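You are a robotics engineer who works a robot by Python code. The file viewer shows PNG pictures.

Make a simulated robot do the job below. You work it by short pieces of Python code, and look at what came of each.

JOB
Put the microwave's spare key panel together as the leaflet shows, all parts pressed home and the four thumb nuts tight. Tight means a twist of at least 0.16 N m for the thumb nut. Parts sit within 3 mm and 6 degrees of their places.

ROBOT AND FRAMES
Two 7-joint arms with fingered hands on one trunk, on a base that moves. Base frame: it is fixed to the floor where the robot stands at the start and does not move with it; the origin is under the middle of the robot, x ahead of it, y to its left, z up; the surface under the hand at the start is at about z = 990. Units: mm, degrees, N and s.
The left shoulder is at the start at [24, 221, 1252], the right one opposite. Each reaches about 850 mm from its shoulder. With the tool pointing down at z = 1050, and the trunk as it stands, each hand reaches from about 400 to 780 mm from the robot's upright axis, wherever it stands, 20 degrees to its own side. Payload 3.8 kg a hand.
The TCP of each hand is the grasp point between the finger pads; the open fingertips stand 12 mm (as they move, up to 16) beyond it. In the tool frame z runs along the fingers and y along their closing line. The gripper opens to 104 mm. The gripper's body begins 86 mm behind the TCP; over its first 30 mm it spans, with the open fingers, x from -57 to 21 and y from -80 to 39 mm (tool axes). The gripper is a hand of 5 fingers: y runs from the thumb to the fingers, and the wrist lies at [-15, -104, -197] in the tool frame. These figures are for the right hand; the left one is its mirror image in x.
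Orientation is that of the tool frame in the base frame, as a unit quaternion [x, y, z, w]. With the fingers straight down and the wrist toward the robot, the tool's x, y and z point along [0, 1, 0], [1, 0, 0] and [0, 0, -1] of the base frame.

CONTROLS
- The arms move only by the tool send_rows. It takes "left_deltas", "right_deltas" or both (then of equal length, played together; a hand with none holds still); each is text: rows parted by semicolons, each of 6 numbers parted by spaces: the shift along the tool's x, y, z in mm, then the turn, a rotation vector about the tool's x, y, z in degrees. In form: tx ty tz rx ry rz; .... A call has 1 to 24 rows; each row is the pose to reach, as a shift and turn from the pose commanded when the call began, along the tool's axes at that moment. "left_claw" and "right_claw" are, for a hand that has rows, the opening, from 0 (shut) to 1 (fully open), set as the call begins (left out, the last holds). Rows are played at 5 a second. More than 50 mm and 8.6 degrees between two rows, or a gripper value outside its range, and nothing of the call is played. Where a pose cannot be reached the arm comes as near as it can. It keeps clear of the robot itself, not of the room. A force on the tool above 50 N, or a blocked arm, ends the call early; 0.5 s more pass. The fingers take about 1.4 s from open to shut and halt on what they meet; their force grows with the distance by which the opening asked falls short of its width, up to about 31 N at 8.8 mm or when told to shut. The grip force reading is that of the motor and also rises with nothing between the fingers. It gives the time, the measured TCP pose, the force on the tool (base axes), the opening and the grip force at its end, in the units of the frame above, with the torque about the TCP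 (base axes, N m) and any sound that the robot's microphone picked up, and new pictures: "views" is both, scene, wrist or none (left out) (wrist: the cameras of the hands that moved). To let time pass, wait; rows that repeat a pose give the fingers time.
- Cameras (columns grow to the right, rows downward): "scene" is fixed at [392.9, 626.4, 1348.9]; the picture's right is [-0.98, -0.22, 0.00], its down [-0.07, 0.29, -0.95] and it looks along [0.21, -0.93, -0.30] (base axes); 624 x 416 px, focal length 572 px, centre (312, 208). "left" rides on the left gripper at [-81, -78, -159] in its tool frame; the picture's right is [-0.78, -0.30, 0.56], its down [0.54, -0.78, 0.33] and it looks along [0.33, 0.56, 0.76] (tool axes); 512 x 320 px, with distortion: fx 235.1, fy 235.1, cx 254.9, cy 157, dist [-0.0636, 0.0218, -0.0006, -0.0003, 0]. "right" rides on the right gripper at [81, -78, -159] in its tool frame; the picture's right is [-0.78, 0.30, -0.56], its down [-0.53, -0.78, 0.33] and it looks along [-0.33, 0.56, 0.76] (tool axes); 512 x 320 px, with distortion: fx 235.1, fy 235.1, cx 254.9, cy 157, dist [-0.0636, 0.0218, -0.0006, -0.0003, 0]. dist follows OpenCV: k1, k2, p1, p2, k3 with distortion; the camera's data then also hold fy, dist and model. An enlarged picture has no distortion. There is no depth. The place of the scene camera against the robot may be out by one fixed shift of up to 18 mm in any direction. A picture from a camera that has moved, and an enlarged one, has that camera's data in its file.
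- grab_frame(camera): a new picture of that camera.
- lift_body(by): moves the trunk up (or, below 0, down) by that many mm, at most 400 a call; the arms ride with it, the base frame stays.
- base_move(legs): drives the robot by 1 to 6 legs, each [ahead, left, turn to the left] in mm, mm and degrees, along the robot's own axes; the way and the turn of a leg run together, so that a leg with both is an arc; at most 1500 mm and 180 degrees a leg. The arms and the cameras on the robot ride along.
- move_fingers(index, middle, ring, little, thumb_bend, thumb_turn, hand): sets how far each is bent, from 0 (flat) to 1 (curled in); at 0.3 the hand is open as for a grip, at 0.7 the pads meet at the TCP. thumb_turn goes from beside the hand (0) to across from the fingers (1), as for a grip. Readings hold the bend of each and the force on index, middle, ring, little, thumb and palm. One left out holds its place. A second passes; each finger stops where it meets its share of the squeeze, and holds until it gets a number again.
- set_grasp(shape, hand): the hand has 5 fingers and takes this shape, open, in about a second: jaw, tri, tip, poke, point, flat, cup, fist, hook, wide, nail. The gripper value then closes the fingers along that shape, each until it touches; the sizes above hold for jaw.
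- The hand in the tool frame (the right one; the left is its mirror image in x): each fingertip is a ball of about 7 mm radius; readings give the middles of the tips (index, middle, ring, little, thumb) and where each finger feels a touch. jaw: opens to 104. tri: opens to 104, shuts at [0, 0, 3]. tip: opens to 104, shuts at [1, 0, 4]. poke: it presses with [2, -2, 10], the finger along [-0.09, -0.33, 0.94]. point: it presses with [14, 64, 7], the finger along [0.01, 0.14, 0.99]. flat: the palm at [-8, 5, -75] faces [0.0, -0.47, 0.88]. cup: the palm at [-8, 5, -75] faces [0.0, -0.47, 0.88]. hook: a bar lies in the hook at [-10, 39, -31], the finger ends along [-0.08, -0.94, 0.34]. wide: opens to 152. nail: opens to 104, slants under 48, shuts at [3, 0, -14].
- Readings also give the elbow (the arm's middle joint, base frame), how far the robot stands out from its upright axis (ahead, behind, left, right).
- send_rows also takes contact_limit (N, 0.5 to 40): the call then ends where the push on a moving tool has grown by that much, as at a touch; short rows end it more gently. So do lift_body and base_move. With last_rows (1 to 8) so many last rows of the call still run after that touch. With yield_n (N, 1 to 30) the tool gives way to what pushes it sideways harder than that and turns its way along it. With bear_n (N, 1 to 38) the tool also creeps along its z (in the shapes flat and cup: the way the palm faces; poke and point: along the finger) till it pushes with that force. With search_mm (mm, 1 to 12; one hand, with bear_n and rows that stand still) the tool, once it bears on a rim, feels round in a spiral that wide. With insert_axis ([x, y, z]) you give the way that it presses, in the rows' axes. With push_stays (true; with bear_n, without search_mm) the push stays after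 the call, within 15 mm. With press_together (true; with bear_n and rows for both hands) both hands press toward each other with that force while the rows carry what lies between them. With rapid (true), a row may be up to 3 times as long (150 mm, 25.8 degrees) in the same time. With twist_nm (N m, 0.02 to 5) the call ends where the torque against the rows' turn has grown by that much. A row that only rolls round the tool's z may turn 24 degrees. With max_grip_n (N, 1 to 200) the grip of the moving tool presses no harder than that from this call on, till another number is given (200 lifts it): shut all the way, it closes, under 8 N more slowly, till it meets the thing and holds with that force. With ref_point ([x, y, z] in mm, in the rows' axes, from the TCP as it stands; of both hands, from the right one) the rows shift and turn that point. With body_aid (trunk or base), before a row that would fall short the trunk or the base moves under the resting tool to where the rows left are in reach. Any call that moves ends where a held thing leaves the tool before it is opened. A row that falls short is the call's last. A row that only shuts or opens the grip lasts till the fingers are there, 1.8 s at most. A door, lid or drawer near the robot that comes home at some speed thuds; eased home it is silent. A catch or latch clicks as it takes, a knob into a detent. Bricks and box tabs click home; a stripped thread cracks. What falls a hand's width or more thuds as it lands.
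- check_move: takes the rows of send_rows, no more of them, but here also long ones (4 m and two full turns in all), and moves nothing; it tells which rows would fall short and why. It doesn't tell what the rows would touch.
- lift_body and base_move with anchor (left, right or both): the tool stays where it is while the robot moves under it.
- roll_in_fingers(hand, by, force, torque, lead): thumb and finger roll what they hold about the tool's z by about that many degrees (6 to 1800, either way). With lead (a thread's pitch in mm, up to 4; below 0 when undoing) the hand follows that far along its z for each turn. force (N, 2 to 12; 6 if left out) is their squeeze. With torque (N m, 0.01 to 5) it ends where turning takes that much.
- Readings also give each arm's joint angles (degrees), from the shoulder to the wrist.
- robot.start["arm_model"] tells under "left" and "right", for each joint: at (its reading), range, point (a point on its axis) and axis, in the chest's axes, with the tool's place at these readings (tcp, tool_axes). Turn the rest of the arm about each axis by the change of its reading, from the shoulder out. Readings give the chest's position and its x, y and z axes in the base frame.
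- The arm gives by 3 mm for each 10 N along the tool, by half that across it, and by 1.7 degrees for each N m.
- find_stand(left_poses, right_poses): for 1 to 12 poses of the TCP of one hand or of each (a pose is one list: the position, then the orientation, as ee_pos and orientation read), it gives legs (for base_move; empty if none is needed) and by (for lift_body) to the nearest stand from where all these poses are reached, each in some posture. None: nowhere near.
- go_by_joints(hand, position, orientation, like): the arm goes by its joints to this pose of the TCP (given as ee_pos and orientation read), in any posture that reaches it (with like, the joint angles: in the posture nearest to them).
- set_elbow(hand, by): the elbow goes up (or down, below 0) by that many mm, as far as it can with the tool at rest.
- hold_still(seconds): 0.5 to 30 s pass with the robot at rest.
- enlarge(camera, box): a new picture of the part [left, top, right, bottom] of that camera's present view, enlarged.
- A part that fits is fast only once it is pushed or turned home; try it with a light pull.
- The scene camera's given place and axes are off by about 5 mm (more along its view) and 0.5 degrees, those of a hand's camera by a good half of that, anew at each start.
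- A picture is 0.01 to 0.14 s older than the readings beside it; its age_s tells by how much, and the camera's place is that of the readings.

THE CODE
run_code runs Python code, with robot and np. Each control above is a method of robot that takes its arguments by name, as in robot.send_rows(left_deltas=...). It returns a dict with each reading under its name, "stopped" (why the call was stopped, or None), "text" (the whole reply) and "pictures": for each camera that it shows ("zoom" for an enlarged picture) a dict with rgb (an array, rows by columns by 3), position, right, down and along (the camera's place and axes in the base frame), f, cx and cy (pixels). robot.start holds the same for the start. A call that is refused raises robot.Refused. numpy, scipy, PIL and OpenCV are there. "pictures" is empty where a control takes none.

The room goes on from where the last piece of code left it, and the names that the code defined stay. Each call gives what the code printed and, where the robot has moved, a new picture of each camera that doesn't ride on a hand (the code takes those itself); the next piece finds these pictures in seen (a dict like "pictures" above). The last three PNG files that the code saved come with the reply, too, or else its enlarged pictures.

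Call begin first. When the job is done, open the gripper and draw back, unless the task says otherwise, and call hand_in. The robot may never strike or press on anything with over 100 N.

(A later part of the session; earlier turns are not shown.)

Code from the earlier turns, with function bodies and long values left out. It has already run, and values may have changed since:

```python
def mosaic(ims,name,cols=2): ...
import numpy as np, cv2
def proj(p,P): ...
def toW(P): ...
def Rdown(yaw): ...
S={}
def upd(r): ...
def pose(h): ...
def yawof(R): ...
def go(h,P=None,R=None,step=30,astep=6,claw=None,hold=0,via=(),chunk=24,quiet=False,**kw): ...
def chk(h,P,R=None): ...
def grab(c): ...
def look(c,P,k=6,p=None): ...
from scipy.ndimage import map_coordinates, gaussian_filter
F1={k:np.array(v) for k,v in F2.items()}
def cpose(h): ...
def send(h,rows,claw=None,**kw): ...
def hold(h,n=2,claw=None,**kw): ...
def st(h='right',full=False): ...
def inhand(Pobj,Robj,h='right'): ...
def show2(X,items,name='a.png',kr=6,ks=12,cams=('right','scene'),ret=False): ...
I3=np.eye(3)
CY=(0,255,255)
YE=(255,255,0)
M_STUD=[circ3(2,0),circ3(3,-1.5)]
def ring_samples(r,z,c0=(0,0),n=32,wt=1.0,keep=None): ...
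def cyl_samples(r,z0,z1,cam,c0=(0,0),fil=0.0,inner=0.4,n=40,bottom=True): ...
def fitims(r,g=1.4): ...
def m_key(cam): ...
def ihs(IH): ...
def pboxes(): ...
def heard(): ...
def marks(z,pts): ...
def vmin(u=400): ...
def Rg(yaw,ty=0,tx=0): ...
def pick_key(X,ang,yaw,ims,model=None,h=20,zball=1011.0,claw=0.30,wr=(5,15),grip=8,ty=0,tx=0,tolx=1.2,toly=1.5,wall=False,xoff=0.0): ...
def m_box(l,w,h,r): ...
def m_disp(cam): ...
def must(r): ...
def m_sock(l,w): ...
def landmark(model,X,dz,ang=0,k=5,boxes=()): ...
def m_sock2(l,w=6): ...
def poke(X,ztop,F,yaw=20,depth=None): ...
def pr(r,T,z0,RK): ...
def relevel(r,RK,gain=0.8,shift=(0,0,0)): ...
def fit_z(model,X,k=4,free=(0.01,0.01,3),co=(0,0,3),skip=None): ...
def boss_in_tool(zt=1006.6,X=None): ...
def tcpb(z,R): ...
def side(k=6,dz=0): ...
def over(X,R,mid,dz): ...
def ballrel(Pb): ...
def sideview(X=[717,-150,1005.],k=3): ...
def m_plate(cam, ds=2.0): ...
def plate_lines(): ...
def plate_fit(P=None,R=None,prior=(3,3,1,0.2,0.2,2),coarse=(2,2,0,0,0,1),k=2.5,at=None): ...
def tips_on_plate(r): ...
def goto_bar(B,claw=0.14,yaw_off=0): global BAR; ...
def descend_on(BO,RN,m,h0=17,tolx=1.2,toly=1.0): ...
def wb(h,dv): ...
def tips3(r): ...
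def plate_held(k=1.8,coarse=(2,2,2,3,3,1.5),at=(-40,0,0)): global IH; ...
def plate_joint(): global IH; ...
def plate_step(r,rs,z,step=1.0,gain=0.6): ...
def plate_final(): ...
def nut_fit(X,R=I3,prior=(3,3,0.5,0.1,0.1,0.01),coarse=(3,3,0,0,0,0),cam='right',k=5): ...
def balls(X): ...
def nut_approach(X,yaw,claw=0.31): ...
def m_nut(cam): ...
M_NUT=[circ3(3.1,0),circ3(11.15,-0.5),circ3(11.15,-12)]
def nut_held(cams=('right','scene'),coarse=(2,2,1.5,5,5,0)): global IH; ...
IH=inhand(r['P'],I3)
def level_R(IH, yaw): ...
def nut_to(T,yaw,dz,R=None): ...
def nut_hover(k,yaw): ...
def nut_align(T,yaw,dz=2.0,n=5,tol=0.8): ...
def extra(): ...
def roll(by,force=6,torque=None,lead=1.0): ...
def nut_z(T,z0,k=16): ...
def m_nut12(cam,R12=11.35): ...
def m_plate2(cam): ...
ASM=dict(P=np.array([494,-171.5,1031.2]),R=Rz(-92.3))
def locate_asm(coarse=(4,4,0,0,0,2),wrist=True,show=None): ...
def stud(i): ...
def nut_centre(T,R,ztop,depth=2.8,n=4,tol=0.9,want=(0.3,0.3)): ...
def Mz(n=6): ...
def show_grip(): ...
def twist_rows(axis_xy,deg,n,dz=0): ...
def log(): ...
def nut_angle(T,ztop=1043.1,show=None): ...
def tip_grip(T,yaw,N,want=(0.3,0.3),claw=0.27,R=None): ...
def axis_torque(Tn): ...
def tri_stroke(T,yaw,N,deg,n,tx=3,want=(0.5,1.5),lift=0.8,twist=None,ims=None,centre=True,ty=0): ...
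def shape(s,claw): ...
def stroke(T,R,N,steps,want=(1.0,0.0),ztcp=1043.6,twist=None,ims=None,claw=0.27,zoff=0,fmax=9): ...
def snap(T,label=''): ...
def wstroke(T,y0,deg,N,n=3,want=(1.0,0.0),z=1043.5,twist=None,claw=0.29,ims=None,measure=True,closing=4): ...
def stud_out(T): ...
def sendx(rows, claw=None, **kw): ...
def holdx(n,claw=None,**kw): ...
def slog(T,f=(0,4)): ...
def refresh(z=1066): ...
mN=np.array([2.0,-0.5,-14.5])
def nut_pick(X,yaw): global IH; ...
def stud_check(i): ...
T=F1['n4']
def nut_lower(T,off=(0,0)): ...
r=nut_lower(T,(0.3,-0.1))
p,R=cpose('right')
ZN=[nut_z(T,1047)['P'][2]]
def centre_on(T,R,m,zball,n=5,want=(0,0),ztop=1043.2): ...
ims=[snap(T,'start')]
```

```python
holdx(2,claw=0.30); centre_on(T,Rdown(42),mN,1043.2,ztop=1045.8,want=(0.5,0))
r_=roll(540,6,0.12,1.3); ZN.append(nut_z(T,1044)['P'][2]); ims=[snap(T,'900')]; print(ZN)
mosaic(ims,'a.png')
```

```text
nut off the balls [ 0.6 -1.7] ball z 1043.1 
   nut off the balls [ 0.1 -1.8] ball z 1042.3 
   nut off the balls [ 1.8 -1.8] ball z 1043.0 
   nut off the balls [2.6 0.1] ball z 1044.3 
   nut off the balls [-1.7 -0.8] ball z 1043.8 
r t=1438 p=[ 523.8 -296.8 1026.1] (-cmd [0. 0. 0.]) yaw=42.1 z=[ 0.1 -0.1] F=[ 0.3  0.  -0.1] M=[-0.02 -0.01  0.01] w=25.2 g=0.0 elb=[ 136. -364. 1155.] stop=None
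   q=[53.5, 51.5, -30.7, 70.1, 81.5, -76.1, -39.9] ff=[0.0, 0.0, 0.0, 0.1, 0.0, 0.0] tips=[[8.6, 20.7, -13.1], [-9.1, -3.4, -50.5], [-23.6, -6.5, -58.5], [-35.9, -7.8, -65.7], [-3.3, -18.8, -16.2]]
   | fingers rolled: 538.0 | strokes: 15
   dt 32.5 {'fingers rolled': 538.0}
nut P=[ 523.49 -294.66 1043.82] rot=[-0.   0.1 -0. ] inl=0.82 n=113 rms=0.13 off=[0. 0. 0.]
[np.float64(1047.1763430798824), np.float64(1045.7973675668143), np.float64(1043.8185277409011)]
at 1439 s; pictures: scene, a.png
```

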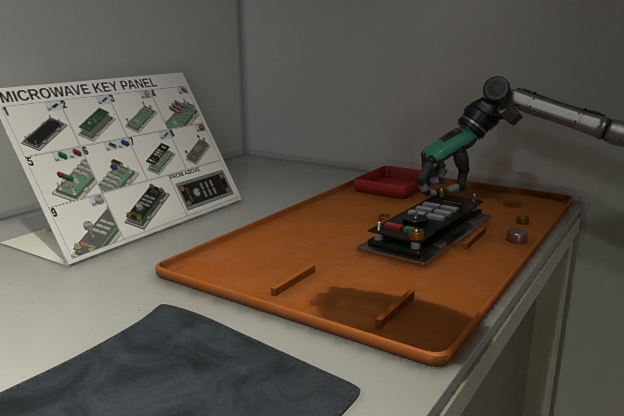

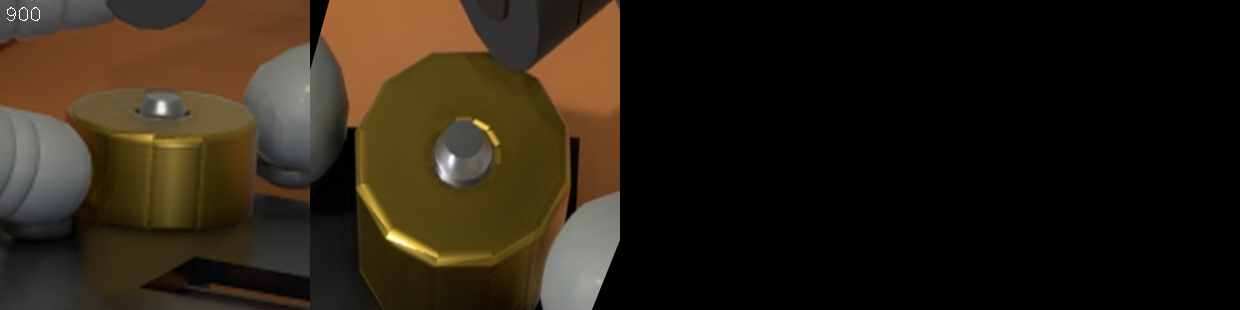

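```python
def nut_angle(T,ztop=1043.2,show=None,quiet=False):
    r=nut_fit([T[0],T[1],ztop],prior=(3,3,1,0.1,0.1,0.01),k=7); z=r['cor'][0][0]
    P=r['P']; cam=z['position']; g=z['rgb'].astype(float); A=[];Rr=[]; rr=np.arange(10.0,12.3,0.02)
    for a in np.radians(np.arange(0,360,1.5)):
        d=np.array([np.cos(a),np.sin(a),0]); c=(cam-P)[:2]@d[:2]/np.linalg.norm((cam-P)[:2])
        if abs(c)<0.25: continue
        X=P+rr[:,None]*d+[0,0,-11.85 if c>0 else -0.25]; uv=proj(z,X)
        col=np.stack([map_coordinates(g[...,k],[uv[:,1],uv[:,0]],order=1) for k in range(3)],1)
        ci,co=col[:15].mean(0),col[-15:].mean(0)
        if ci[0]-ci[2]<20 or np.linalg.norm(ci-co)<18: continue
        y=(col-co)@(ci-co)/((ci-co)@(ci-co)); j=np.where(y>0.5)[0]
        if len(j)==0 or j[-1]>len(rr)-12: continue
        A.append(a); Rr.append(rr[j[-1]])
    A=np.array(A); Rr=np.array(Rr); side=(np.cos(A)*(cam-P)[0]+np.sin(A)*(cam-P)[1]>0).astype(float)
    B=np.c_[np.cos(12*A),np.sin(12*A)]
    for s_ in (side,1-side): B=np.c_[B,s_,s_*np.cos(A),s_*np.sin(A)]
    w=np.ones(len(A))
    for it in range(6):
        c=np.linalg.lstsq(B*w[:,None],Rr*w,rcond=None)[0]; e=Rr-B@c; w=1/np.sqrt(1+(e/0.07)**2)
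    ang=np.degrees(np.arctan2(c[1],c[0]))/12%30
    if not quiet: print('  nut angle %.1f amp %.2f n %d res %.3f'%(ang,np.hypot(c[0],c[1]),len(A),np.median(np.abs(e))))
    return ang
def nstroke(T,y0,deg,N,n=None,twist=0.12,zball=1040.9,ims=None,ztop=1043.4,tries=3):
    centre_on(T,Rdown(y0),mN,zball,ztop=ztop,want=(0.7,0),n=tries); a0=nut_angle(T,ztop)
    holdx(5,claw=0.0,max_grip_n=N); F=slog(T)
    p,R=cpose('right'); tips=np.array(S['right_fingertips']); AX=(p+R@[2.7,-1.0,0])[:2]
    if np.hypot(F[0],F[1])<7:
        sendx(twist_rows(AX,deg,n or int(np.ceil(deg/5))),twist_nm=twist); slog(T)
    stop=S['stopped']; tq=axis_torque(T); turned=y0-yawof(pose('right')[1])
    if ims is not None: ims.append(snap(T,'end'))
    holdx(3,claw=0.30); a1=nut_angle(T,ztop); z=nut_z(T,ztop)['P'][2]
    d=(a0-a1-turned+22)%30-22+turned; print('==> wrist %.0f nut cw %.1f tq %.3f z %.2f'%(turned,d,tq,z)); return stop,tq,d
holdx(2,claw=0.30); ims=[]
for i in range(4):
    s,tq,d=nstroke(T,62,45,10,ims=ims)
    if s or tq>0.1: break
mosaic(ims,'a.png'); print(vmin())
```

```text
nut off the balls [ 2.3 -1.4] ball z 1040.4 
   nut off the balls [ 1.  -0.5] ball z 1042.3 
  nut angle 17.2 amp 0.20 n 120 res 0.053
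 t=1444.0 yaw=62 Tq=-0.025 Ft=[-3.1  2.3  0. ] g=10.0 w=17.9 ff=[9.5, 8.1] tips=[[3.9, 16.0, -13.7], [3.2, -17.1, -15.4]] touch=[[2.1, 10.6, -10.8], [1.8, -11.0, -11.6]] give=[ 0.2 -0.1 -2.2] [ 0.  -0.2  0.1]  
 t=1446.2 yaw=17 Tq=-0.004 Ft=[ 3.3  1.5 -1.8] g=9.5 w=17.6 ff=[11.2, 9.0] tips=[[3.2, 15.3, -14.1], [3.2, -17.1, -15.4]] touch=[[0.3, 11.1, -11.1], [1.5, -10.5, -12.0]] give=[ 1.8  1.2 -1. ] [-0.2 -0.1  0.3]  
  nut angle 0.8 amp 0.15 n 113 res 0.041
nut P=[ 523.53 -294.69 1043.73] rot=[0.  0.2 0.2] inl=0.81 n=136 rms=0.11 off=[0. 0. 0.]
==> wrist 45 nut cw 46.4 tq -0.004 z 1043.73
   nut off the balls [0.6 0.9] ball z 1040.9 
  nut angle 0.5 amp 0.15 n 133 res 0.057
 t=1452.8 yaw=62 Tq=0.013 Ft=[-0.9  1.6 -1.8] g=9.6 w=17.1 ff=[11.2, 10.3] tips=[[2.8, 16.4, -14.0], [2.0, -17.1, -14.5]] touch=[[2.8, 11.0, -10.7], [1.8, -11.3, -12.1]] give=[-0.   0.7 -0.5] [ 0.1  0.2 -0.1]  
 t=1455.1 yaw=17 Tq=0.068 Ft=[ 0.9  1.7 -1.3] g=10.2 w=16.6 ff=[11.3, 10.0] tips=[[2.8, 16.4, -14.0], [2.2, -17.4, -14.5]] touch=[[1.4, 10.4, -9.7], [0.5, -12.1, -12.9]] give=[-1.   0.4 -0.7] [ 0.1  0.  -0.1]  
  nut angle 19.9 amp 0.13 n 122 res 0.027
nut P=[ 523.41 -294.62 1043.42] rot=[ 0.  -0.5 -0.4] inl=0.85 n=136 rms=0.12 off=[0. 0. 0.]
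==> wrist 45 nut cw 40.6 tq 0.068 z 1043.42
   nut off the balls [ 1.1 -1.9] ball z 1042.0 
   nut off the balls [-0.7  0.1] ball z 1040.3 
   nut off the balls [ 2.9 -2. ] ball z 1040.4 
  nut angle 19.6 amp 0.18 n 121 res 0.051
 t=1462.7 yaw=62 Tq=-0.048 Ft=[-3.   0.8 -1.4] g=10.3 w=16.4 ff=[10.2, 8.7] tips=[[4.0, 17.1, -13.4], [3.6, -17.6, -15.3]] touch=[[3.1, 11.2, -11.0], [2.2, -11.1, -13.1]] give=[ 0.1  0.2 -0.8] [-0.  -0.1  0.1]  
 t=1465.2 yaw=17 Tq=0.134 Ft=[ 0.1  1.5 -0.8] g=10.4 w=16.1 ff=[11.5, 10.2] tips=[[4.0, 17.1, -13.4], [2.6, -16.6, -15.6]] touch=[[1.8, 10.9, -9.0], [3.3, -12.8, -12.4]] give=[1.3 1.1 0.2] [ 0.   0.  -0.2]  
  nut angle 12.9 amp 0.15 n 117 res 0.030
nut P=[ 523.31 -294.6  1043.35] rot=[ 0.  -0.4 -0.6] inl=0.88 n=136 rms=0.12 off=[0. 0. 0.]
==> wrist 45 nut cw 36.7 tq 0.134 z 1043.35
-449.22978025592874
at 1467 s; pictures: scene, a.png
```

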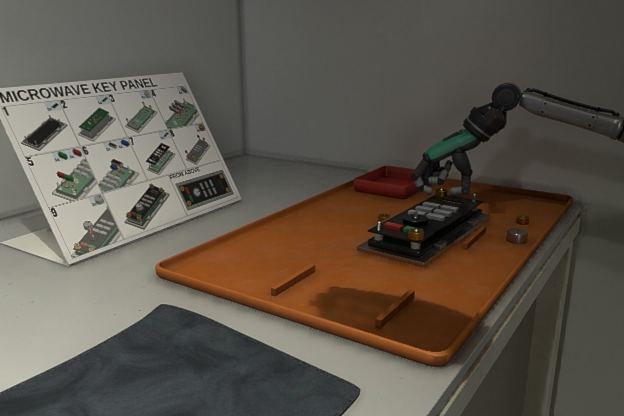

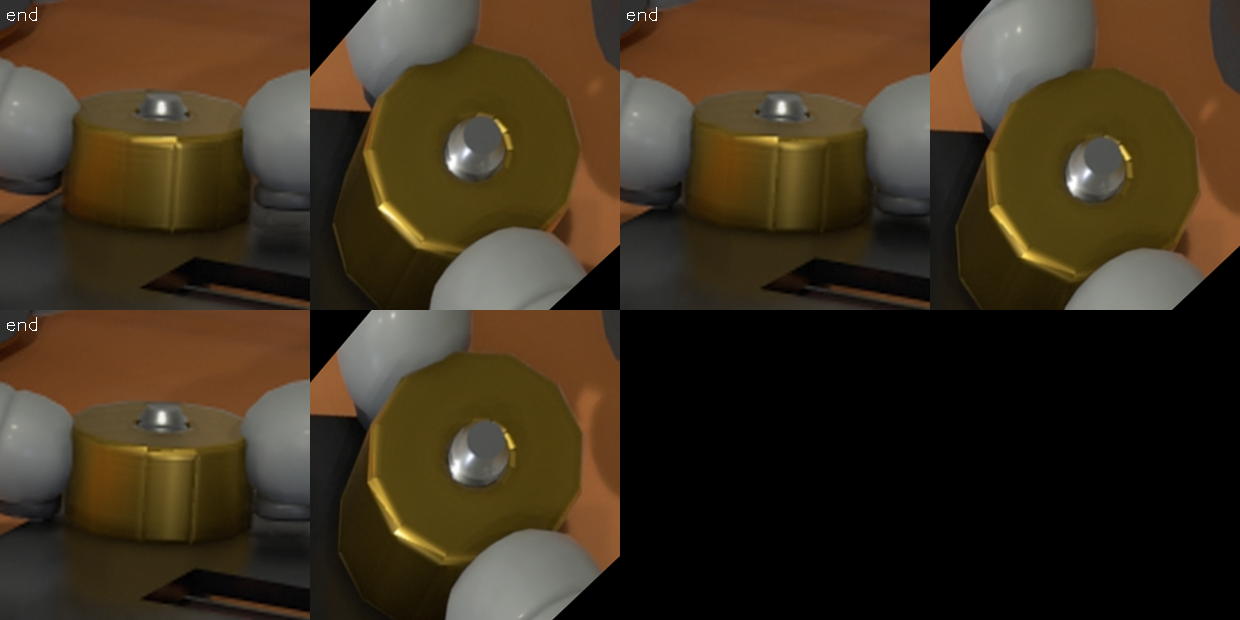

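```python
def tighten(T,y0,N=18,step=5,nmax=7,goal=0.235,zball=1040.9,ims=None,ztop=1043.3):
    centre_on(T,Rdown(y0),mN,zball,ztop=ztop,want=(0.3,0),n=5); a0=nut_angle(T,ztop)
    holdx(4,claw=0.0,max_grip_n=8); holdx(3,claw=0.0,max_grip_n=N); F=slog(T); tqs=[]
    if ims is not None: ims.append(snap(T,'closed'))
    p,R=cpose('right'); AX=(p+R@[2.7,-1.0,0])[:2]
    for i in range(nmax):
        if np.hypot(F[0],F[1])>8: break
        sendx(twist_rows(AX,step,2)); F=slog(T); tq=axis_torque(T)
        if tq>0.17:
            q=[tq]
            for j in range(2): upd(robot.hold_still(seconds=0.5)); q.append(axis_torque(T))
            print('      again',np.round(q,3)); tq=np.mean(q)
        tqs.append(tq)
        if ims is not None: ims.append(snap(T,'%d: %.2f'%(step*(i+1),tq)))
        if tq>goal or S['stopped'] or heard(): break
    holdx(4,claw=0.30); a1=nut_angle(T,ztop); print('==> nut cw %.1f (mod 30), torques'%((a0-a1+5)%30-5),np.round(tqs,2),heard())
    return tqs
ims=[]; tq=tighten(T,55,ims=ims); mosaic(ims[-8:],'a.png')
```

```text
nut off the balls [ 1.  -0.7] ball z 1039.9 
  nut angle 12.8 amp 0.16 n 116 res 0.045
 t=1472.1 yaw=55 Tq=-0.027 Ft=[-1.6  1.2 -0.6] g=8.2 w=17.7 ff=[8.8, 7.2] tips=[[2.8, 16.5, -12.4], [3.3, -17.5, -15.2]] touch=[[2.2, 11.2, -9.3], [0.7, -10.5, -13.4]] give=[ 1.  -1.1  0.1] [0.2 0.  0.2]  
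 t=1473.1 yaw=50 Tq=0.041 Ft=[-0.   0.4 -0.1] g=13.0 w=17.0 ff=[8.2, 8.3] tips=[[3.6, 16.4, -12.6], [2.1, -17.2, -15.4]] touch=[[1.8, 10.8, -8.4], [0.7, -11.2, -12.3]] give=[ 0.8 -0.9  0. ] [ 0.2  0.2 -0.3]  
 t=1474.0 yaw=45 Tq=0.159 Ft=[ 1.7 -0.3  0.5] g=17.8 w=17.1 ff=[15.7, 17.0] tips=[[2.9, 16.2, -12.4], [2.1, -17.2, -15.4]] touch=[[-1.1, 11.6, -8.4], [1.3, -12.8, -10.6]] give=[ 0.8 -0.8  0. ] [ 0.2  0.1 -0.2]  
 t=1474.8 yaw=40 Tq=0.138 Ft=[-0.4 -1.1 -0.2] g=18.2 w=16.7 ff=[15.5, 16.7] tips=[[2.9, 16.2, -12.4], [2.1, -17.2, -15.4]] touch=[[-0.7, 11.0, -8.3], [0.5, -11.3, -10.1]] give=[ 0.9 -0.7  0. ] [ 0.2  0.1 -0.1]  
 t=1475.5 yaw=35 Tq=0.173 Ft=[-1.3  1.2  0.1] g=18.2 w=16.9 ff=[17.1, 15.8] tips=[[2.9, 16.2, -12.4], [2.1, -17.2, -15.4]] touch=[[-0.7, 10.8, -7.9], [0.8, -12.2, -10.2]] give=[ 1.  -0.7  0. ] [ 0.1  0.  -0.4]  
      again [0.17 0.13 0.13]
 t=1477.2 yaw=30 Tq=0.154 Ft=[ 1.   1.7 -1. ] g=17.3 w=16.9 ff=[17.2, 16.3] tips=[[2.9, 16.2, -12.4], [2.1, -17.2, -15.4]] touch=[[-1.5, 10.3, -8.0], [0.4, -12.1, -9.1]] give=[ 0.4 -0.2  0.9] [ 0.2  0.1 -0.2]  
 t=1478.0 yaw=25 Tq=0.126 Ft=[ 3.1  2.3 -0.7] g=18.2 w=16.9 ff=[17.5, 15.9] tips=[[2.9, 16.2, -12.4], [2.1, -17.2, -15.4]] touch=[[-0.9, 10.7, -8.3], [0.6, -11.7, -9.6]] give=[ 0.4 -0.1  0.9] [ 0.2  0.1 -0.3]  
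 t=1478.7 yaw=20 Tq=0.155 Ft=[ 1.5  1.8 -0.6] g=18.4 w=17.0 ff=[17.1, 16.1] tips=[[2.9, 16.2, -12.4], [2.1, -17.2, -15.4]] touch=[[-0.8, 11.5, -8.2], [0.9, -12.3, -9.8]] give=[0.4 0.  0.9] [ 0.1  0.2 -0.2]  
  nut angle 12.8 amp 0.13 n 103 res 0.026
==> nut cw 0.1 (mod 30), torques [0.04 0.16 0.14 0.15 0.15 0.13 0.15] []
at 1480 s; pictures: scene, a.png
```

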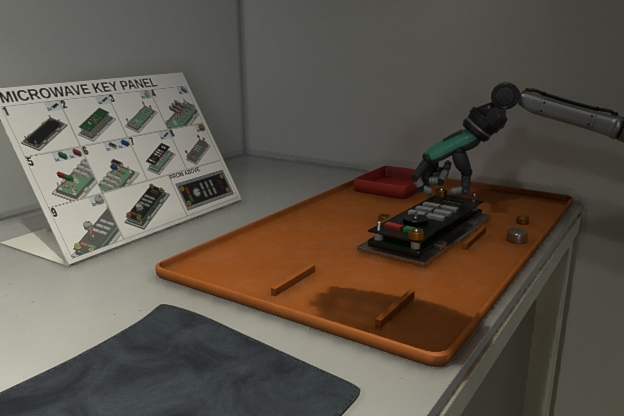

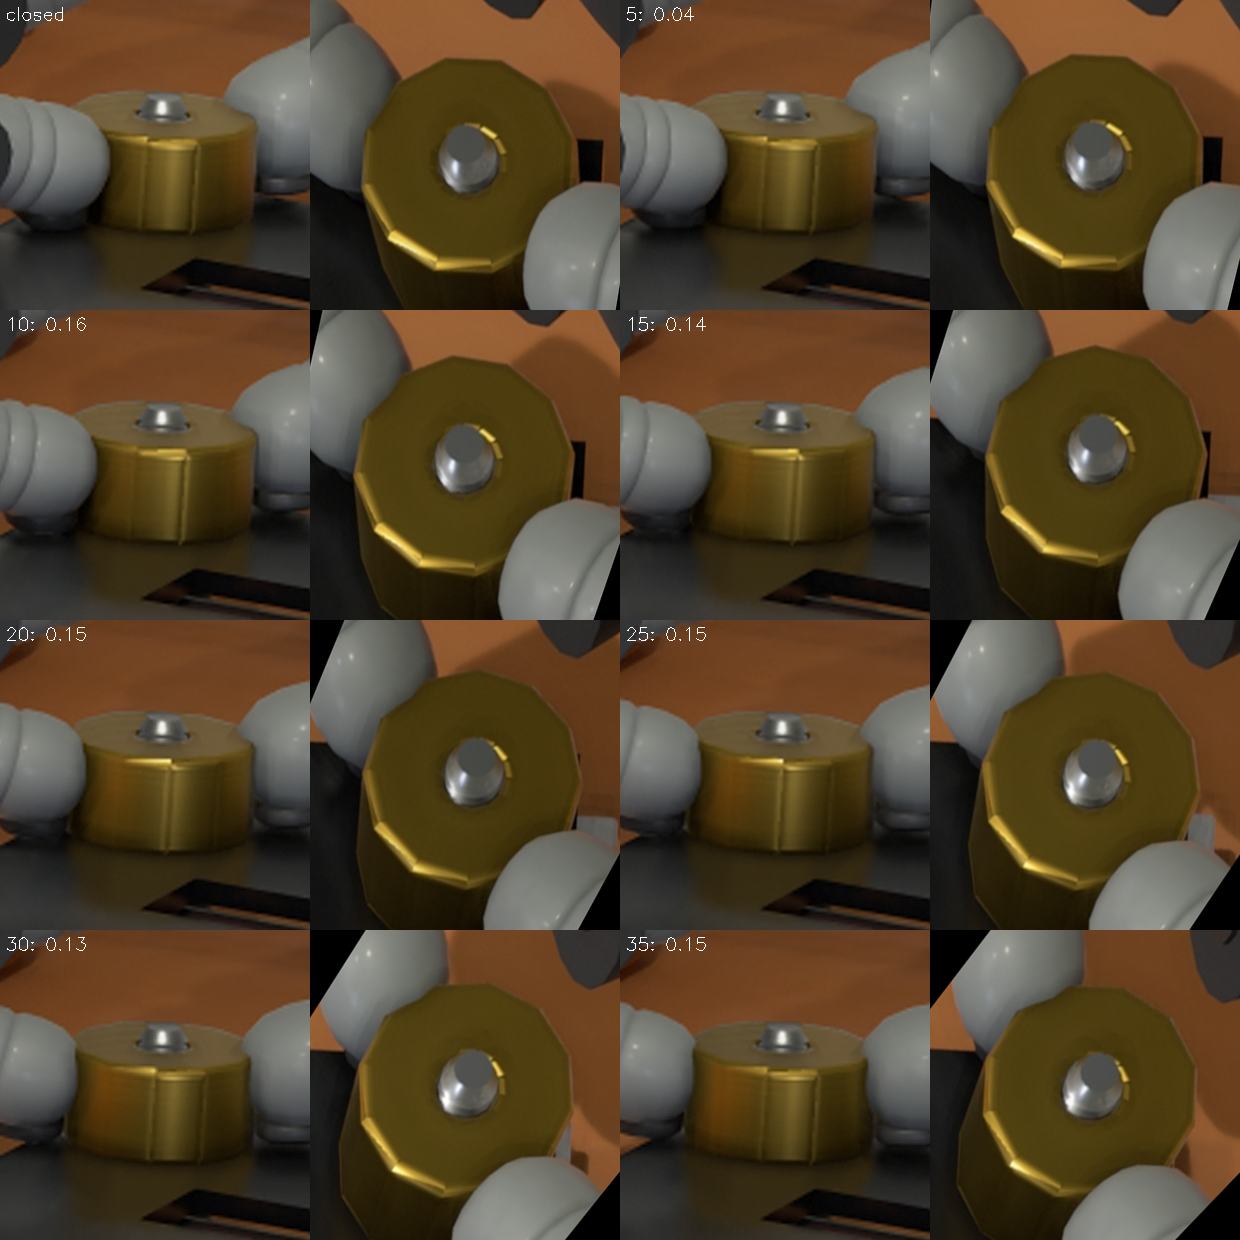

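```python
def tighten(T,y0,N=20,step=5,nmax=8,goal=0.215,zball=1041.2,ims=None,ztop=1043.3,verbose=False):
    centre_on(T,Rdown(y0),mN,zball,ztop=ztop,want=(0.3,0),n=5); a0=nut_angle(T,ztop,quiet=True)
    holdx(4,claw=0.0,max_grip_n=10); holdx(5,claw=0.0,max_grip_n=N); F=slog(T); tqs=[]
    if ims is not None: ims.append(snap(T,'closed'))
    p,R=cpose('right'); AX=(p+R@[2.7,-1.0,0])[:2]; tot=0
    for i in range(nmax):
        if np.hypot(F[0],F[1])>8: print('side force'); break
        sendx(twist_rows(AX,step,2)); tot+=step; snd=heard(); stop=S['stopped']
        F=slog(T) if verbose or snd or stop else pose('right')[1].T@toW(S['right_contact_force']); q=[axis_torque(T)]
        if q[0]>0.14:
            for j in range(3): upd(robot.hold_still(seconds=0.5)); q.append(axis_torque(T)); snd+=heard()
        tq=np.mean(q); tqs.append(tq); print('    %d: %.3f'%(tot,tq),np.round(q,2),F.round(1),snd or '')
        if ims is not None: ims.append(snap(T,'%d: %.2f'%(tot,tq)))
        if tq>goal or stop or snd: break
    slog(T); holdx(4,claw=0.30); a1=nut_angle(T,ztop,quiet=True); print('==> wrist %d nut %.1f -> %.1f, cw %.1f (mod 30)'%(tot,a0,a1,(a0-a1+5)%30-5),heard())
    return tqs
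ims=[]; tq=tighten(T,58,ims=ims); mosaic(ims[-8:],'a.png')
```

```text
nut off the balls [-0.6 -1.1] ball z 1040.6 
   nut off the balls [1.  0.3] ball z 1040.3 
 t=1487.0 yaw=58 Tq=0.171 Ft=[ 5.5 -0.1 -0.4] g=19.6 w=14.6 ff=[21.9, 22.3] tips=[[5.4, 15.2, -12.1], [0.7, -16.9, -15.7]] touch=[[0.9, 11.2, -7.6], [-0.9, -11.3, -10.8]] give=[ 1.6  0.2 -0.8] [ 0.1 -0.1 -0.2]  
    5: 0.103 [0.1] [ 0.3  1.  -1. ] 
    10: 0.134 [0.17 0.09 0.16 0.11] [ 1.  -0.7 -1.7] 
    15: 0.124 [0.12] [4.8 0.2 0. ] 
    20: 0.180 [0.17 0.17 0.18 0.19] [ 5.8 -0.2  0.1] 
    25: 0.247 [0.23 0.24 0.25 0.26] [ 7.3 -1.1 -0.7] 
 t=1495.2 yaw=34 Tq=0.264 Ft=[ 7.  -0.8 -0.2] g=20.5 w=13.3 ff=[23.3, 20.5] tips=[[5.9, 13.1, -11.3], [4.1, -17.0, -13.7]] touch=[[1.9, 9.8, -6.4], [1.3, -11.6, -8.1]] give=[4.3 0.4 0.2] [-0.1  0.2 -0.8]  
==> wrist 25 nut 13.2 -> 16.5, cw -3.3 (mod 30) []
at 1498 s; pictures: scene, a.png
```

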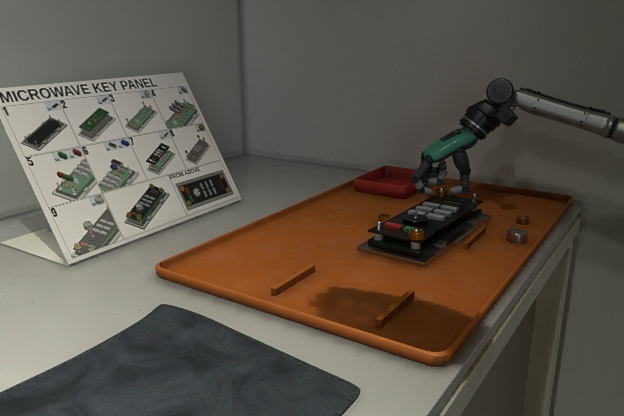

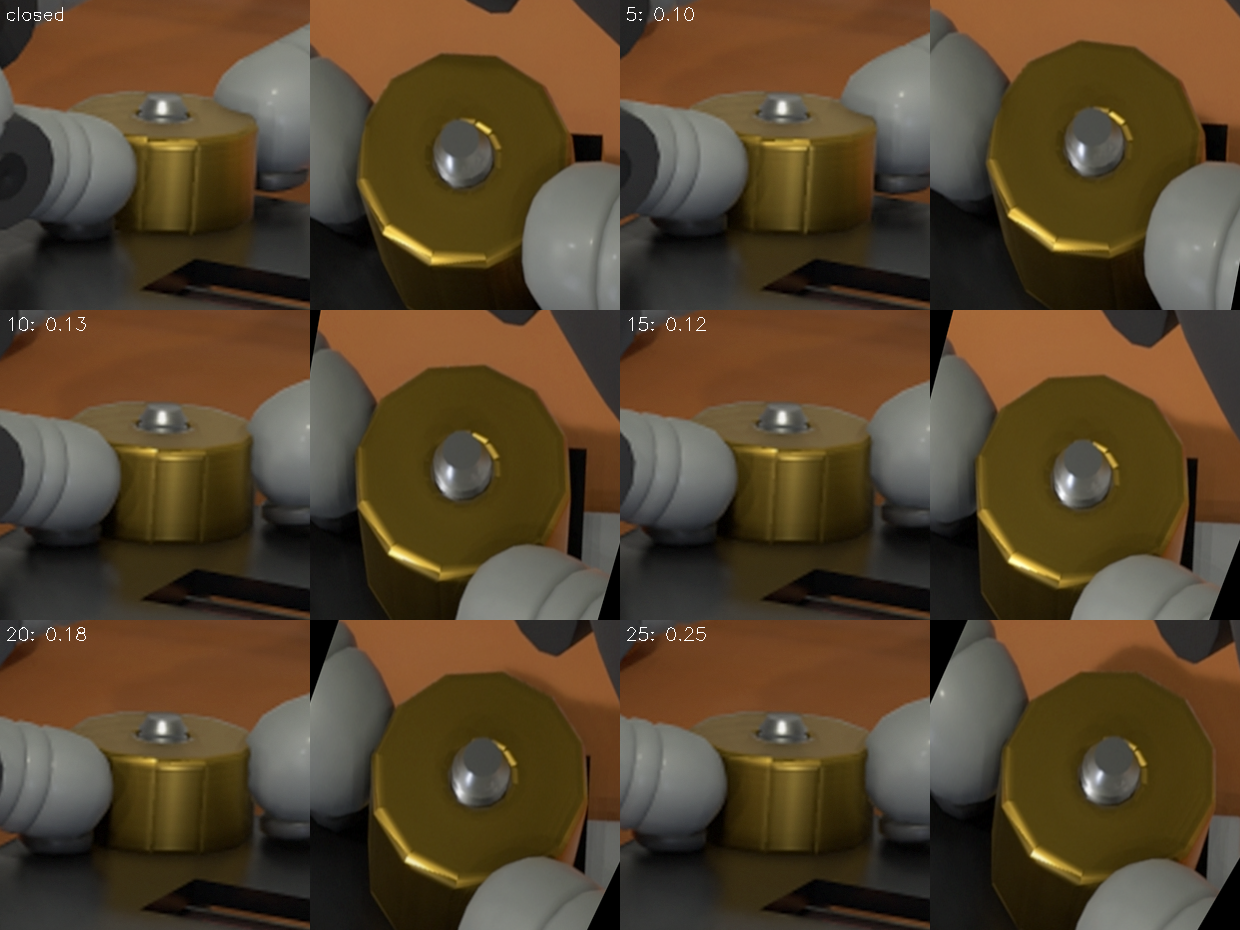

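```python
refresh(1050); go('right',[T[0],T[1],1056],Rdown(45),step=6,astep=8,hold=1,quiet=True)
locate_asm(wrist=False,coarse=(2,2,0,0,0,1)); A4=nut_angle(T,1043.3)-(ASM['yaw']+90); print(A4); nut_z(T,1043.3)
shape('tip',0.31)
print(chk('right',(375,-326,1007),Rdown(40))[:120])
r=nut_pick((375.5,-326),40); ims=fitims(r)
F1['n3']=stud(3); T=F1['n3']; print(T)
r=nut_hover('n3',45)
ims+=fitims(r)+show2(T,[(M_NUT,r['P'],r['R'],CY),(M_STUD,T,I3,YE)],ks=14,kr=4,ret=True)[0]; mosaic(ims,'a.png'); print(vmin())
```

```text
scene P=[ 495.84 -172.19 1031.2 ] rot=[-92.6  -0.   -0. ] inl=0.97 n=460 rms=0.08 off=[0. 0. 0.]
  nut angle 15.2 amp 0.17 n 115 res 0.035
17.782788265715773
nut P=[ 523.24 -294.6  1043.26] rot=[ 0.  -0.  -0.7] inl=0.80 n=136 rms=0.12 off=[0. 0. 0.]
every row is in reach
right fingertips at the last pose, as now bent (base frame): [[256.0, -430.0, 1003.0], [235.0, -44
P=[ 372.73 -326.6  1006.39] rot=[0. 0. 0.] inl=0.92 n=116 rms=0.12 off=[0. 0. 0.]
  off [-1.2 -0.7 -5.9] inl 0.87
  off [-0.5 -0.1 -5.4] inl 0.86
r t=1514 p=[ 372.7 -324.9 1007.2] (-cmd [-0.7  1.5  0. ]) yaw=39.7 z=[-0.1 -0.2] F=[-0.3  0.3 -0.1] M=[ 0.04  0.   -0.01] w=34.0 g=0.1 elb=[ -13. -436. 1282.] stop=stopped in row 12 (right hand): the force on the tool changed by as much as was asked; the commanded pose now lies on the row's line, as far along as the tool got
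   | stopped in row 12 (right hand): the force on the tool changed by as much as was asked; the commanded pose now lies on the row's line, as far along as the tool got
P=[ 373.39 -325.91 1006.6 ] rot=[-0.  0. -0.] inl=0.87 n=135 rms=0.12 off=[0. 0. 0.] idx [ 1.5 23.6  3. ] th [  0.  -23.2   1.1] [[2.8, 25.1, 12.2], None, None, None, None]
Traceback (most recent call last):
  File "code182", line 5, in <module>
    r=nut_pick((375.5,-326),40); ims=fitims(r)
  File "code175", line 4, in nut_pick
    a,b=balls(r['P']); assert max(a[2],b[2])<-1.8,(a,b)
                              ^^^^^^^^^^^^^^^^^^^
AssertionError: (array([17.1 , 16.36, -2.97]), array([-17.78, -14.9 ,  -1.12]))
at 1514 s; pictures: scene, 2964_zoom.png, 2967_zoom.png, 2970_zoom.png
```

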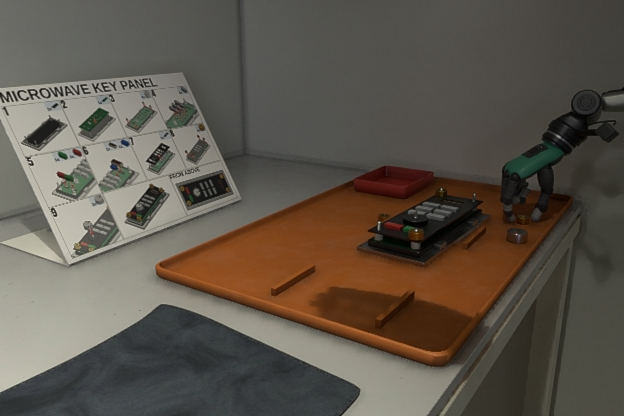

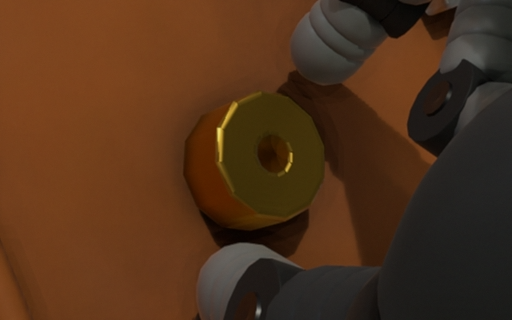

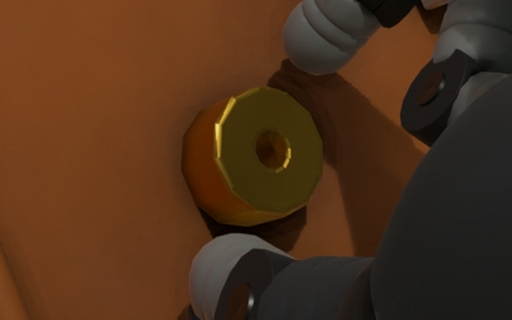

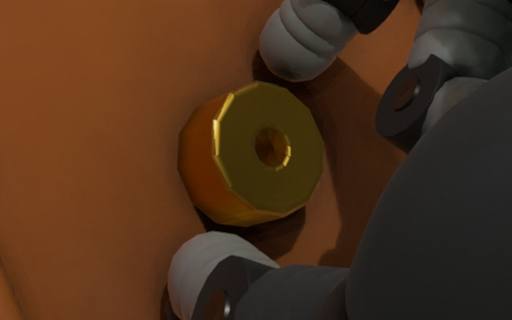

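```python
X=np.array([373.4,-325.9,1006.4]); p,R=cpose('right'); R2_=Rg(40,0,2.5)
go('right',p+[0.5,-0.6,1.5],R2_,step=1,hold=0,quiet=True); go('right',p+[0.5,-0.6,-3],R2_,step=0.6,contact_limit=2.5)
r=nut_fit(X); a,b=balls(r['P']); print((R2_.T@a).round(1),(R2_.T@b).round(1),a[2],b[2])
hold('right',6,claw=0.0,max_grip_n=6); st('right',True)
assert 15<S['right_gripper_width']<25
r=nut_fit(r['P']); IH=inhand(r['P'],I3)
p,R=cpose('right'); must(go('right',p+[0,0,12],None,step=4,hold=1,quiet=True)); r=nut_held(); ims=fitims(r)
assert IH[0][2]<2.0
F1['n3']=stud(3); T=F1['n3']; print(T)
r=nut_hover('n3',45)
ims+=fitims(r)+show2(T,[(M_NUT,r['P'],r['R'],CY),(M_STUD,T,I3,YE)],ks=14,kr=4,ret=True)[0]; mosaic(ims,'a.png'); print(vmin())
```

```text
r t=1516 p=[ 374.7 -326.5 1008.2] (-cmd [ 0.7  0.4 -0. ]) yaw=39.7 z=[-1.8 -1.4] F=[ 0.1 -0.9  2.5] M=[ 0.03 -0.02 -0.03] w=28.9 g=0.2 elb=[ -11. -435. 1274.] stop=stopped in row 6 (right hand): the force on the tool changed by as much as was asked; the commanded pose now lies on the row's line, as far along as the tool got
   | stopped in row 6 (right hand): the force on the tool changed by as much as was asked; the commanded pose now lies on the row's line, as far along as the tool got
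[ 0.3 24.   2.6] [  0.2 -24.    1.6] -3.645159792753361 -0.5279492790094764
r t=1519 p=[ 374.1 -325.  1008.4] (-cmd [0.1 1.6 0.1]) yaw=39.9 z=[-1.8 -1.4] F=[0.4 0.6 0.8] M=[ 0.01 -0.05 -0.01] w=18.0 g=6.5 elb=[ -11. -439. 1274.] stop=None
   q=[23.2, 94.8, -31.4, 104.0, 112.7, -49.1, -37.6] ff=[6.1, 0.1, 0.0, 0.1, 5.4, 0.1] tips=[[-0.5, 17.4, 3.9], [-8.6, -3.2, -58.1], [-25.2, -5.7, -65.5], [-37.5, -6.2, -70.4], [-0.2, -15.8, 2.3]]
P=[ 374.1  -325.88 1018.41] rot=[-0.1  1.1 -1.7] inl=0.88 n=192 rms=0.10 off=[-0.43  0.1  -0.46] t=[-0.   0.2  1.3] up=[ 0.7 -0.6] turn=129.9 w 18.0 [5.6, 0.0, 0.1, 0.1, 5.5, 0.0]
[ 457.4  -291.42 1045.2 ]
P=[ 457.56 -290.3  1069.83] rot=[ 5.3 -0.   1.4] inl=0.92 n=203 rms=0.11 off=[-0.22  0.24 -1.11] t=[1.7 1.7 0.6] up=[-0.2 -1.5] turn=129.9 w 18.0 [5.4, 0.1, 0.1, 0.0, 5.4, 0.0]
P=[ 457.42 -291.6  1059.8 ] rot=[ 5.1 -0.2 -0.8] inl=0.95 n=194 rms=0.10 off=[ 0.71  0.35 -0.38] t=[ 0.6 -0.4  1.4] up=[ 0.5 -1.1] turn=129.9 w 18.1 [5.3, 0.0, 0.0, 0.0, 5.3, 0.0]
bottom - tip [ 0.1 -0.3  2.6]  scene [0.8 0.  2.2]
-465.22978025592874
at 1524 s; pictures: scene, a.png
```

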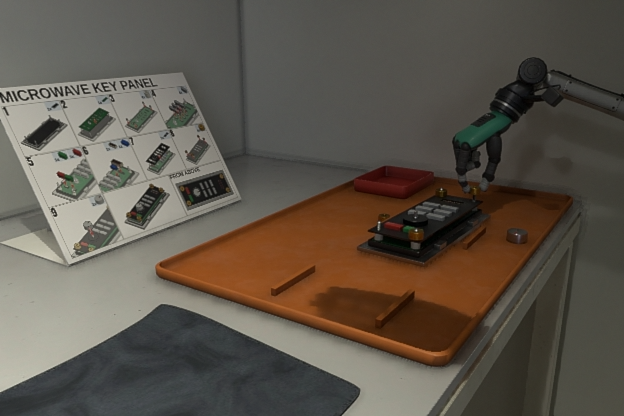

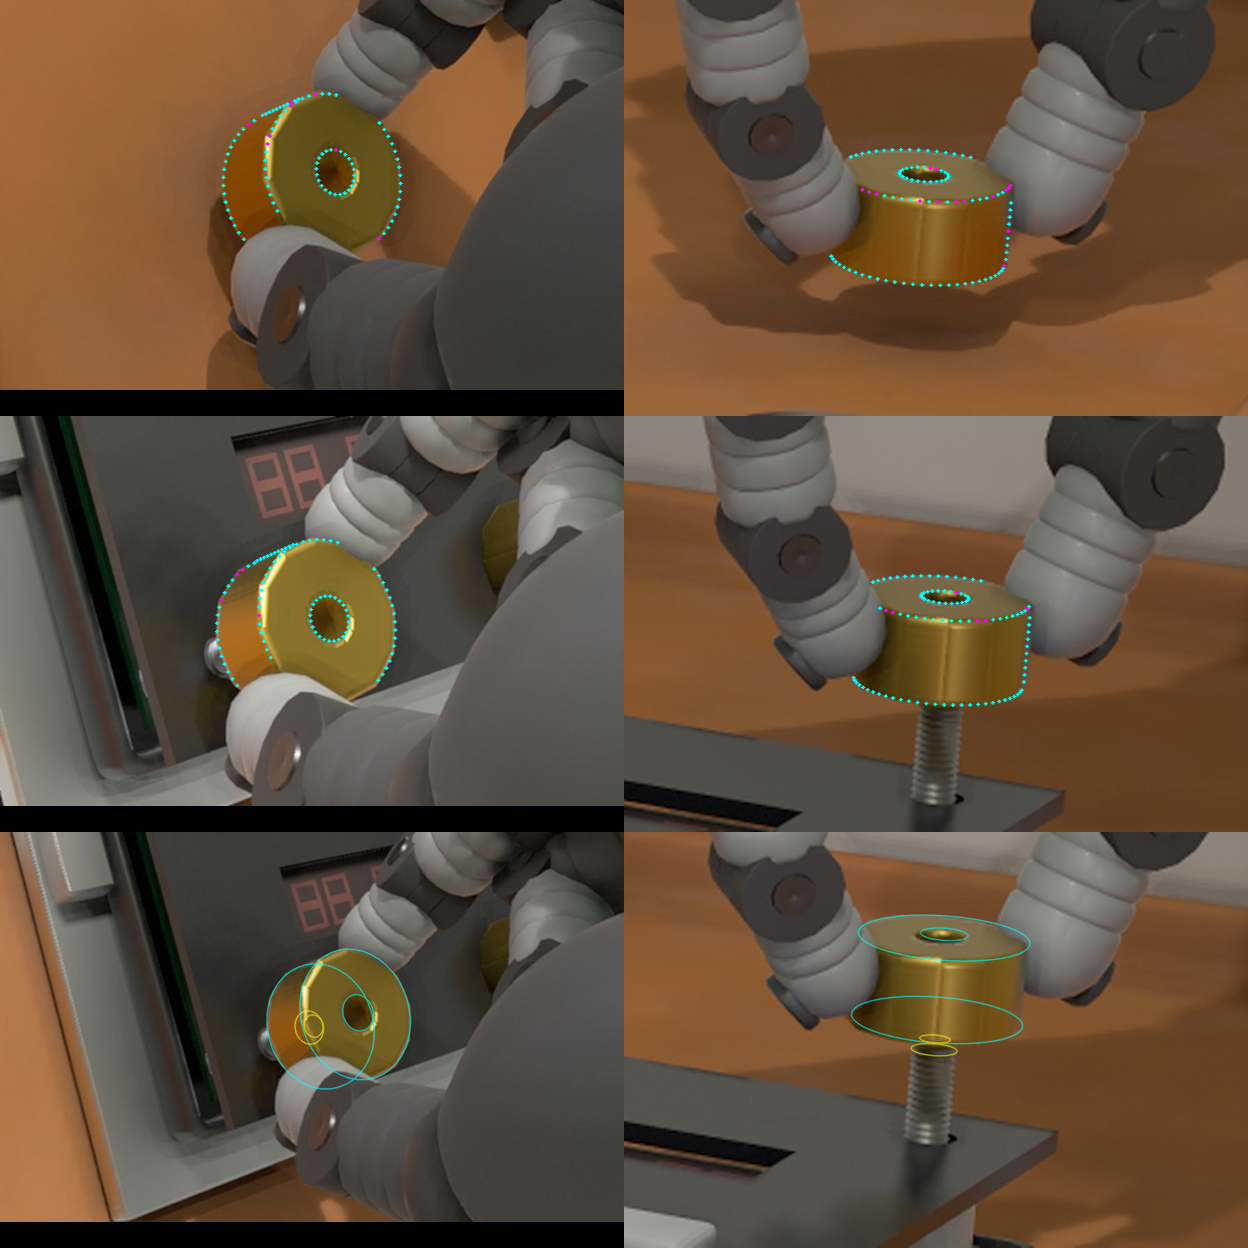

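```python
r=nut_lower(T); ims=fitims(r)
assert (r['P'][2]<1048.6)
def run_down(T,yaw):
    hold('right',3,claw=0.31); p,R=cpose('right'); go('right',[p[0],p[1],1068],None,step=6,contact_limit=4,quiet=True)
    shape('nail',0.30); z0=nut_z(T,1047)['P'][2]; assert z0<1048
    centre_on(T,Rdown(yaw),mN,1044.4,ztop=1047,want=(0.5,0))
    roll(360,6,0.12,1.3); z1=nut_z(T,1046)['P'][2]; assert not S['stopped'] and z0-z1>0.7,(z0,z1)
    holdx(2,claw=0.30); centre_on(T,Rdown(yaw),mN,z1-2.5,ztop=z1,want=(0.5,0))
    by=int((z1-1043.5)/1.35*360); roll(by,6,0.12,1.1); z2=nut_z(T,1043.6)['P'][2]; print(z0,z1,z2); holdx(2,claw=0.30); return z2
z2=run_down(T,48); mosaic(ims+[snap(T,'down')],'a.png'); print(vmin())
```

```text
r t=1528 p=[ 457.5 -293.  1051.2] (-cmd [-0.   0.4 -1.1]) yaw=45.0 z=[-0.8 -1.1] F=[ 0.3 -0.8 -1.2] M=[-0.03  0.01  0.04] w=18.1 g=5.9 elb=[  79. -401. 1163.] stop=None
P=[ 456.84 -292.17 1051.28] rot=[ 5.1  0.4 -1.1] inl=0.93 n=198 rms=0.11 off=[ 0.39  0.42 -0.67] t=[ 1.1  0.1 -0.1] up=[ 0.4 -0.3] turn=129.9 w 18.1 [5.3, 0.0, 0.0, 0.1, 5.4, 0.0]
[-0.6 -1.  -5.9] [-0.2 -0.6 -6.6]
r t=1529 p=[ 457.9 -293.2 1049. ] (-cmd [0.4 0.2 0. ]) yaw=45.0 z=[-0.8 -1.1] F=[ 0.8  1.5 -1.4] M=[-0.02 -0.01 -0.01] w=18.1 g=5.8 elb=[  80. -400. 1163.] stop=stopped in row 7 (right hand): the force on the tool changed by as much as was asked; the commanded pose now lies on the row's line, as far along as the tool got
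   | stopped in row 7 (right hand): the force on the tool changed by as much as was asked; the commanded pose now lies on the row's line, as far along as the tool got
P=[ 458.12 -292.95 1048.56] rot=[ 5.1  0.6 -1. ] inl=0.91 n=195 rms=0.11 off=[-0.5   0.4  -1.48] t=[-0.   0.3  0.4] up=[ 0.2 -0.2] turn=129.9 w 18.1 [6.0, 0.1, 0.1, 0.0, 5.2, 0.0]
[ 0.6 -1.8 -8.6] [  0.1  -1.4 -10.1]
nut P=[ 457.37 -291.32 1047.36] rot=[ 0.  -0.1 -0.8] inl=0.79 n=136 rms=0.12 off=[0. 0. 0.]
   nut off the balls [-1.1 -1.6] ball z 1045.3 
   nut off the balls [0.4 0.1] ball z 1045.1 
r t=1563 p=[ 459.8 -293.5 1029.6] (-cmd [0. 0. 0.]) yaw=47.9 z=[-0.  -0.2] F=[ 0.1 -0.6  0.4] M=[0.02 0.01 0.02] w=24.8 g=0.1 elb=[  78. -396. 1155.] stop=None
   q=[40.0, 62.0, -23.5, 86.1, 89.6, -76.1, -40.2] ff=[0.0, 0.0, 0.0, 0.0, 0.0, 0.0] tips=[[7.3, 19.4, -13.3], [-9.3, -2.9, -50.8], [-24.4, -8.0, -58.8], [-35.7, -6.4, -65.1], [-2.6, -20.6, -15.5]]
   | fingers rolled: 358.0 | strokes: 10
   dt 22.800000000000182 {'fingers rolled': 358.0}
nut P=[ 457.31 -291.34 1046.06] rot=[ 0.  -0.2 -0.7] inl=0.90 n=107 rms=0.11 off=[0. 0. 0.]
   nut off the balls [ 0.3 -1.6] ball z 1041.6 
   nut off the balls [ 1.  -2.8] ball z 1042.3 
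   nut off the balls [ 0.  -0.8] ball z 1043.9 
r t=1608 p=[ 459.9 -293.5 1026.8] (-cmd [0. 0. 0.]) yaw=48.3 z=[-0.5  0.1] F=[0.5 0.3 0.5] M=[ 0.   -0.01 -0.02] w=25.2 g=0.0 elb=[  79. -396. 1153.] stop=None
   q=[40.2, 61.5, -23.5, 85.3, 90.0, -76.6, -41.0] ff=[0.1, 0.1, 0.0, 0.0, 0.0, 0.0] tips=[[7.8, 22.2, -13.4], [-8.8, -2.8, -51.0], [-25.0, -6.9, -59.1], [-36.1, -7.4, -66.2], [-0.7, -19.8, -15.1]]
   | fingers rolled: 681.0 | strokes: 19
   dt 40.59999999999991 {'fingers rolled': 681.0}
nut P=[ 457.14 -291.42 1043.61] rot=[ 0.  -0.1 -0. ] inl=0.82 n=123 rms=0.12 off=[0. 0. 0.]
1047.3570985106842 1046.0557528596066 1043.6144770652566
-460.92791195672646
at 1608 s; pictures: scene, a.png
```

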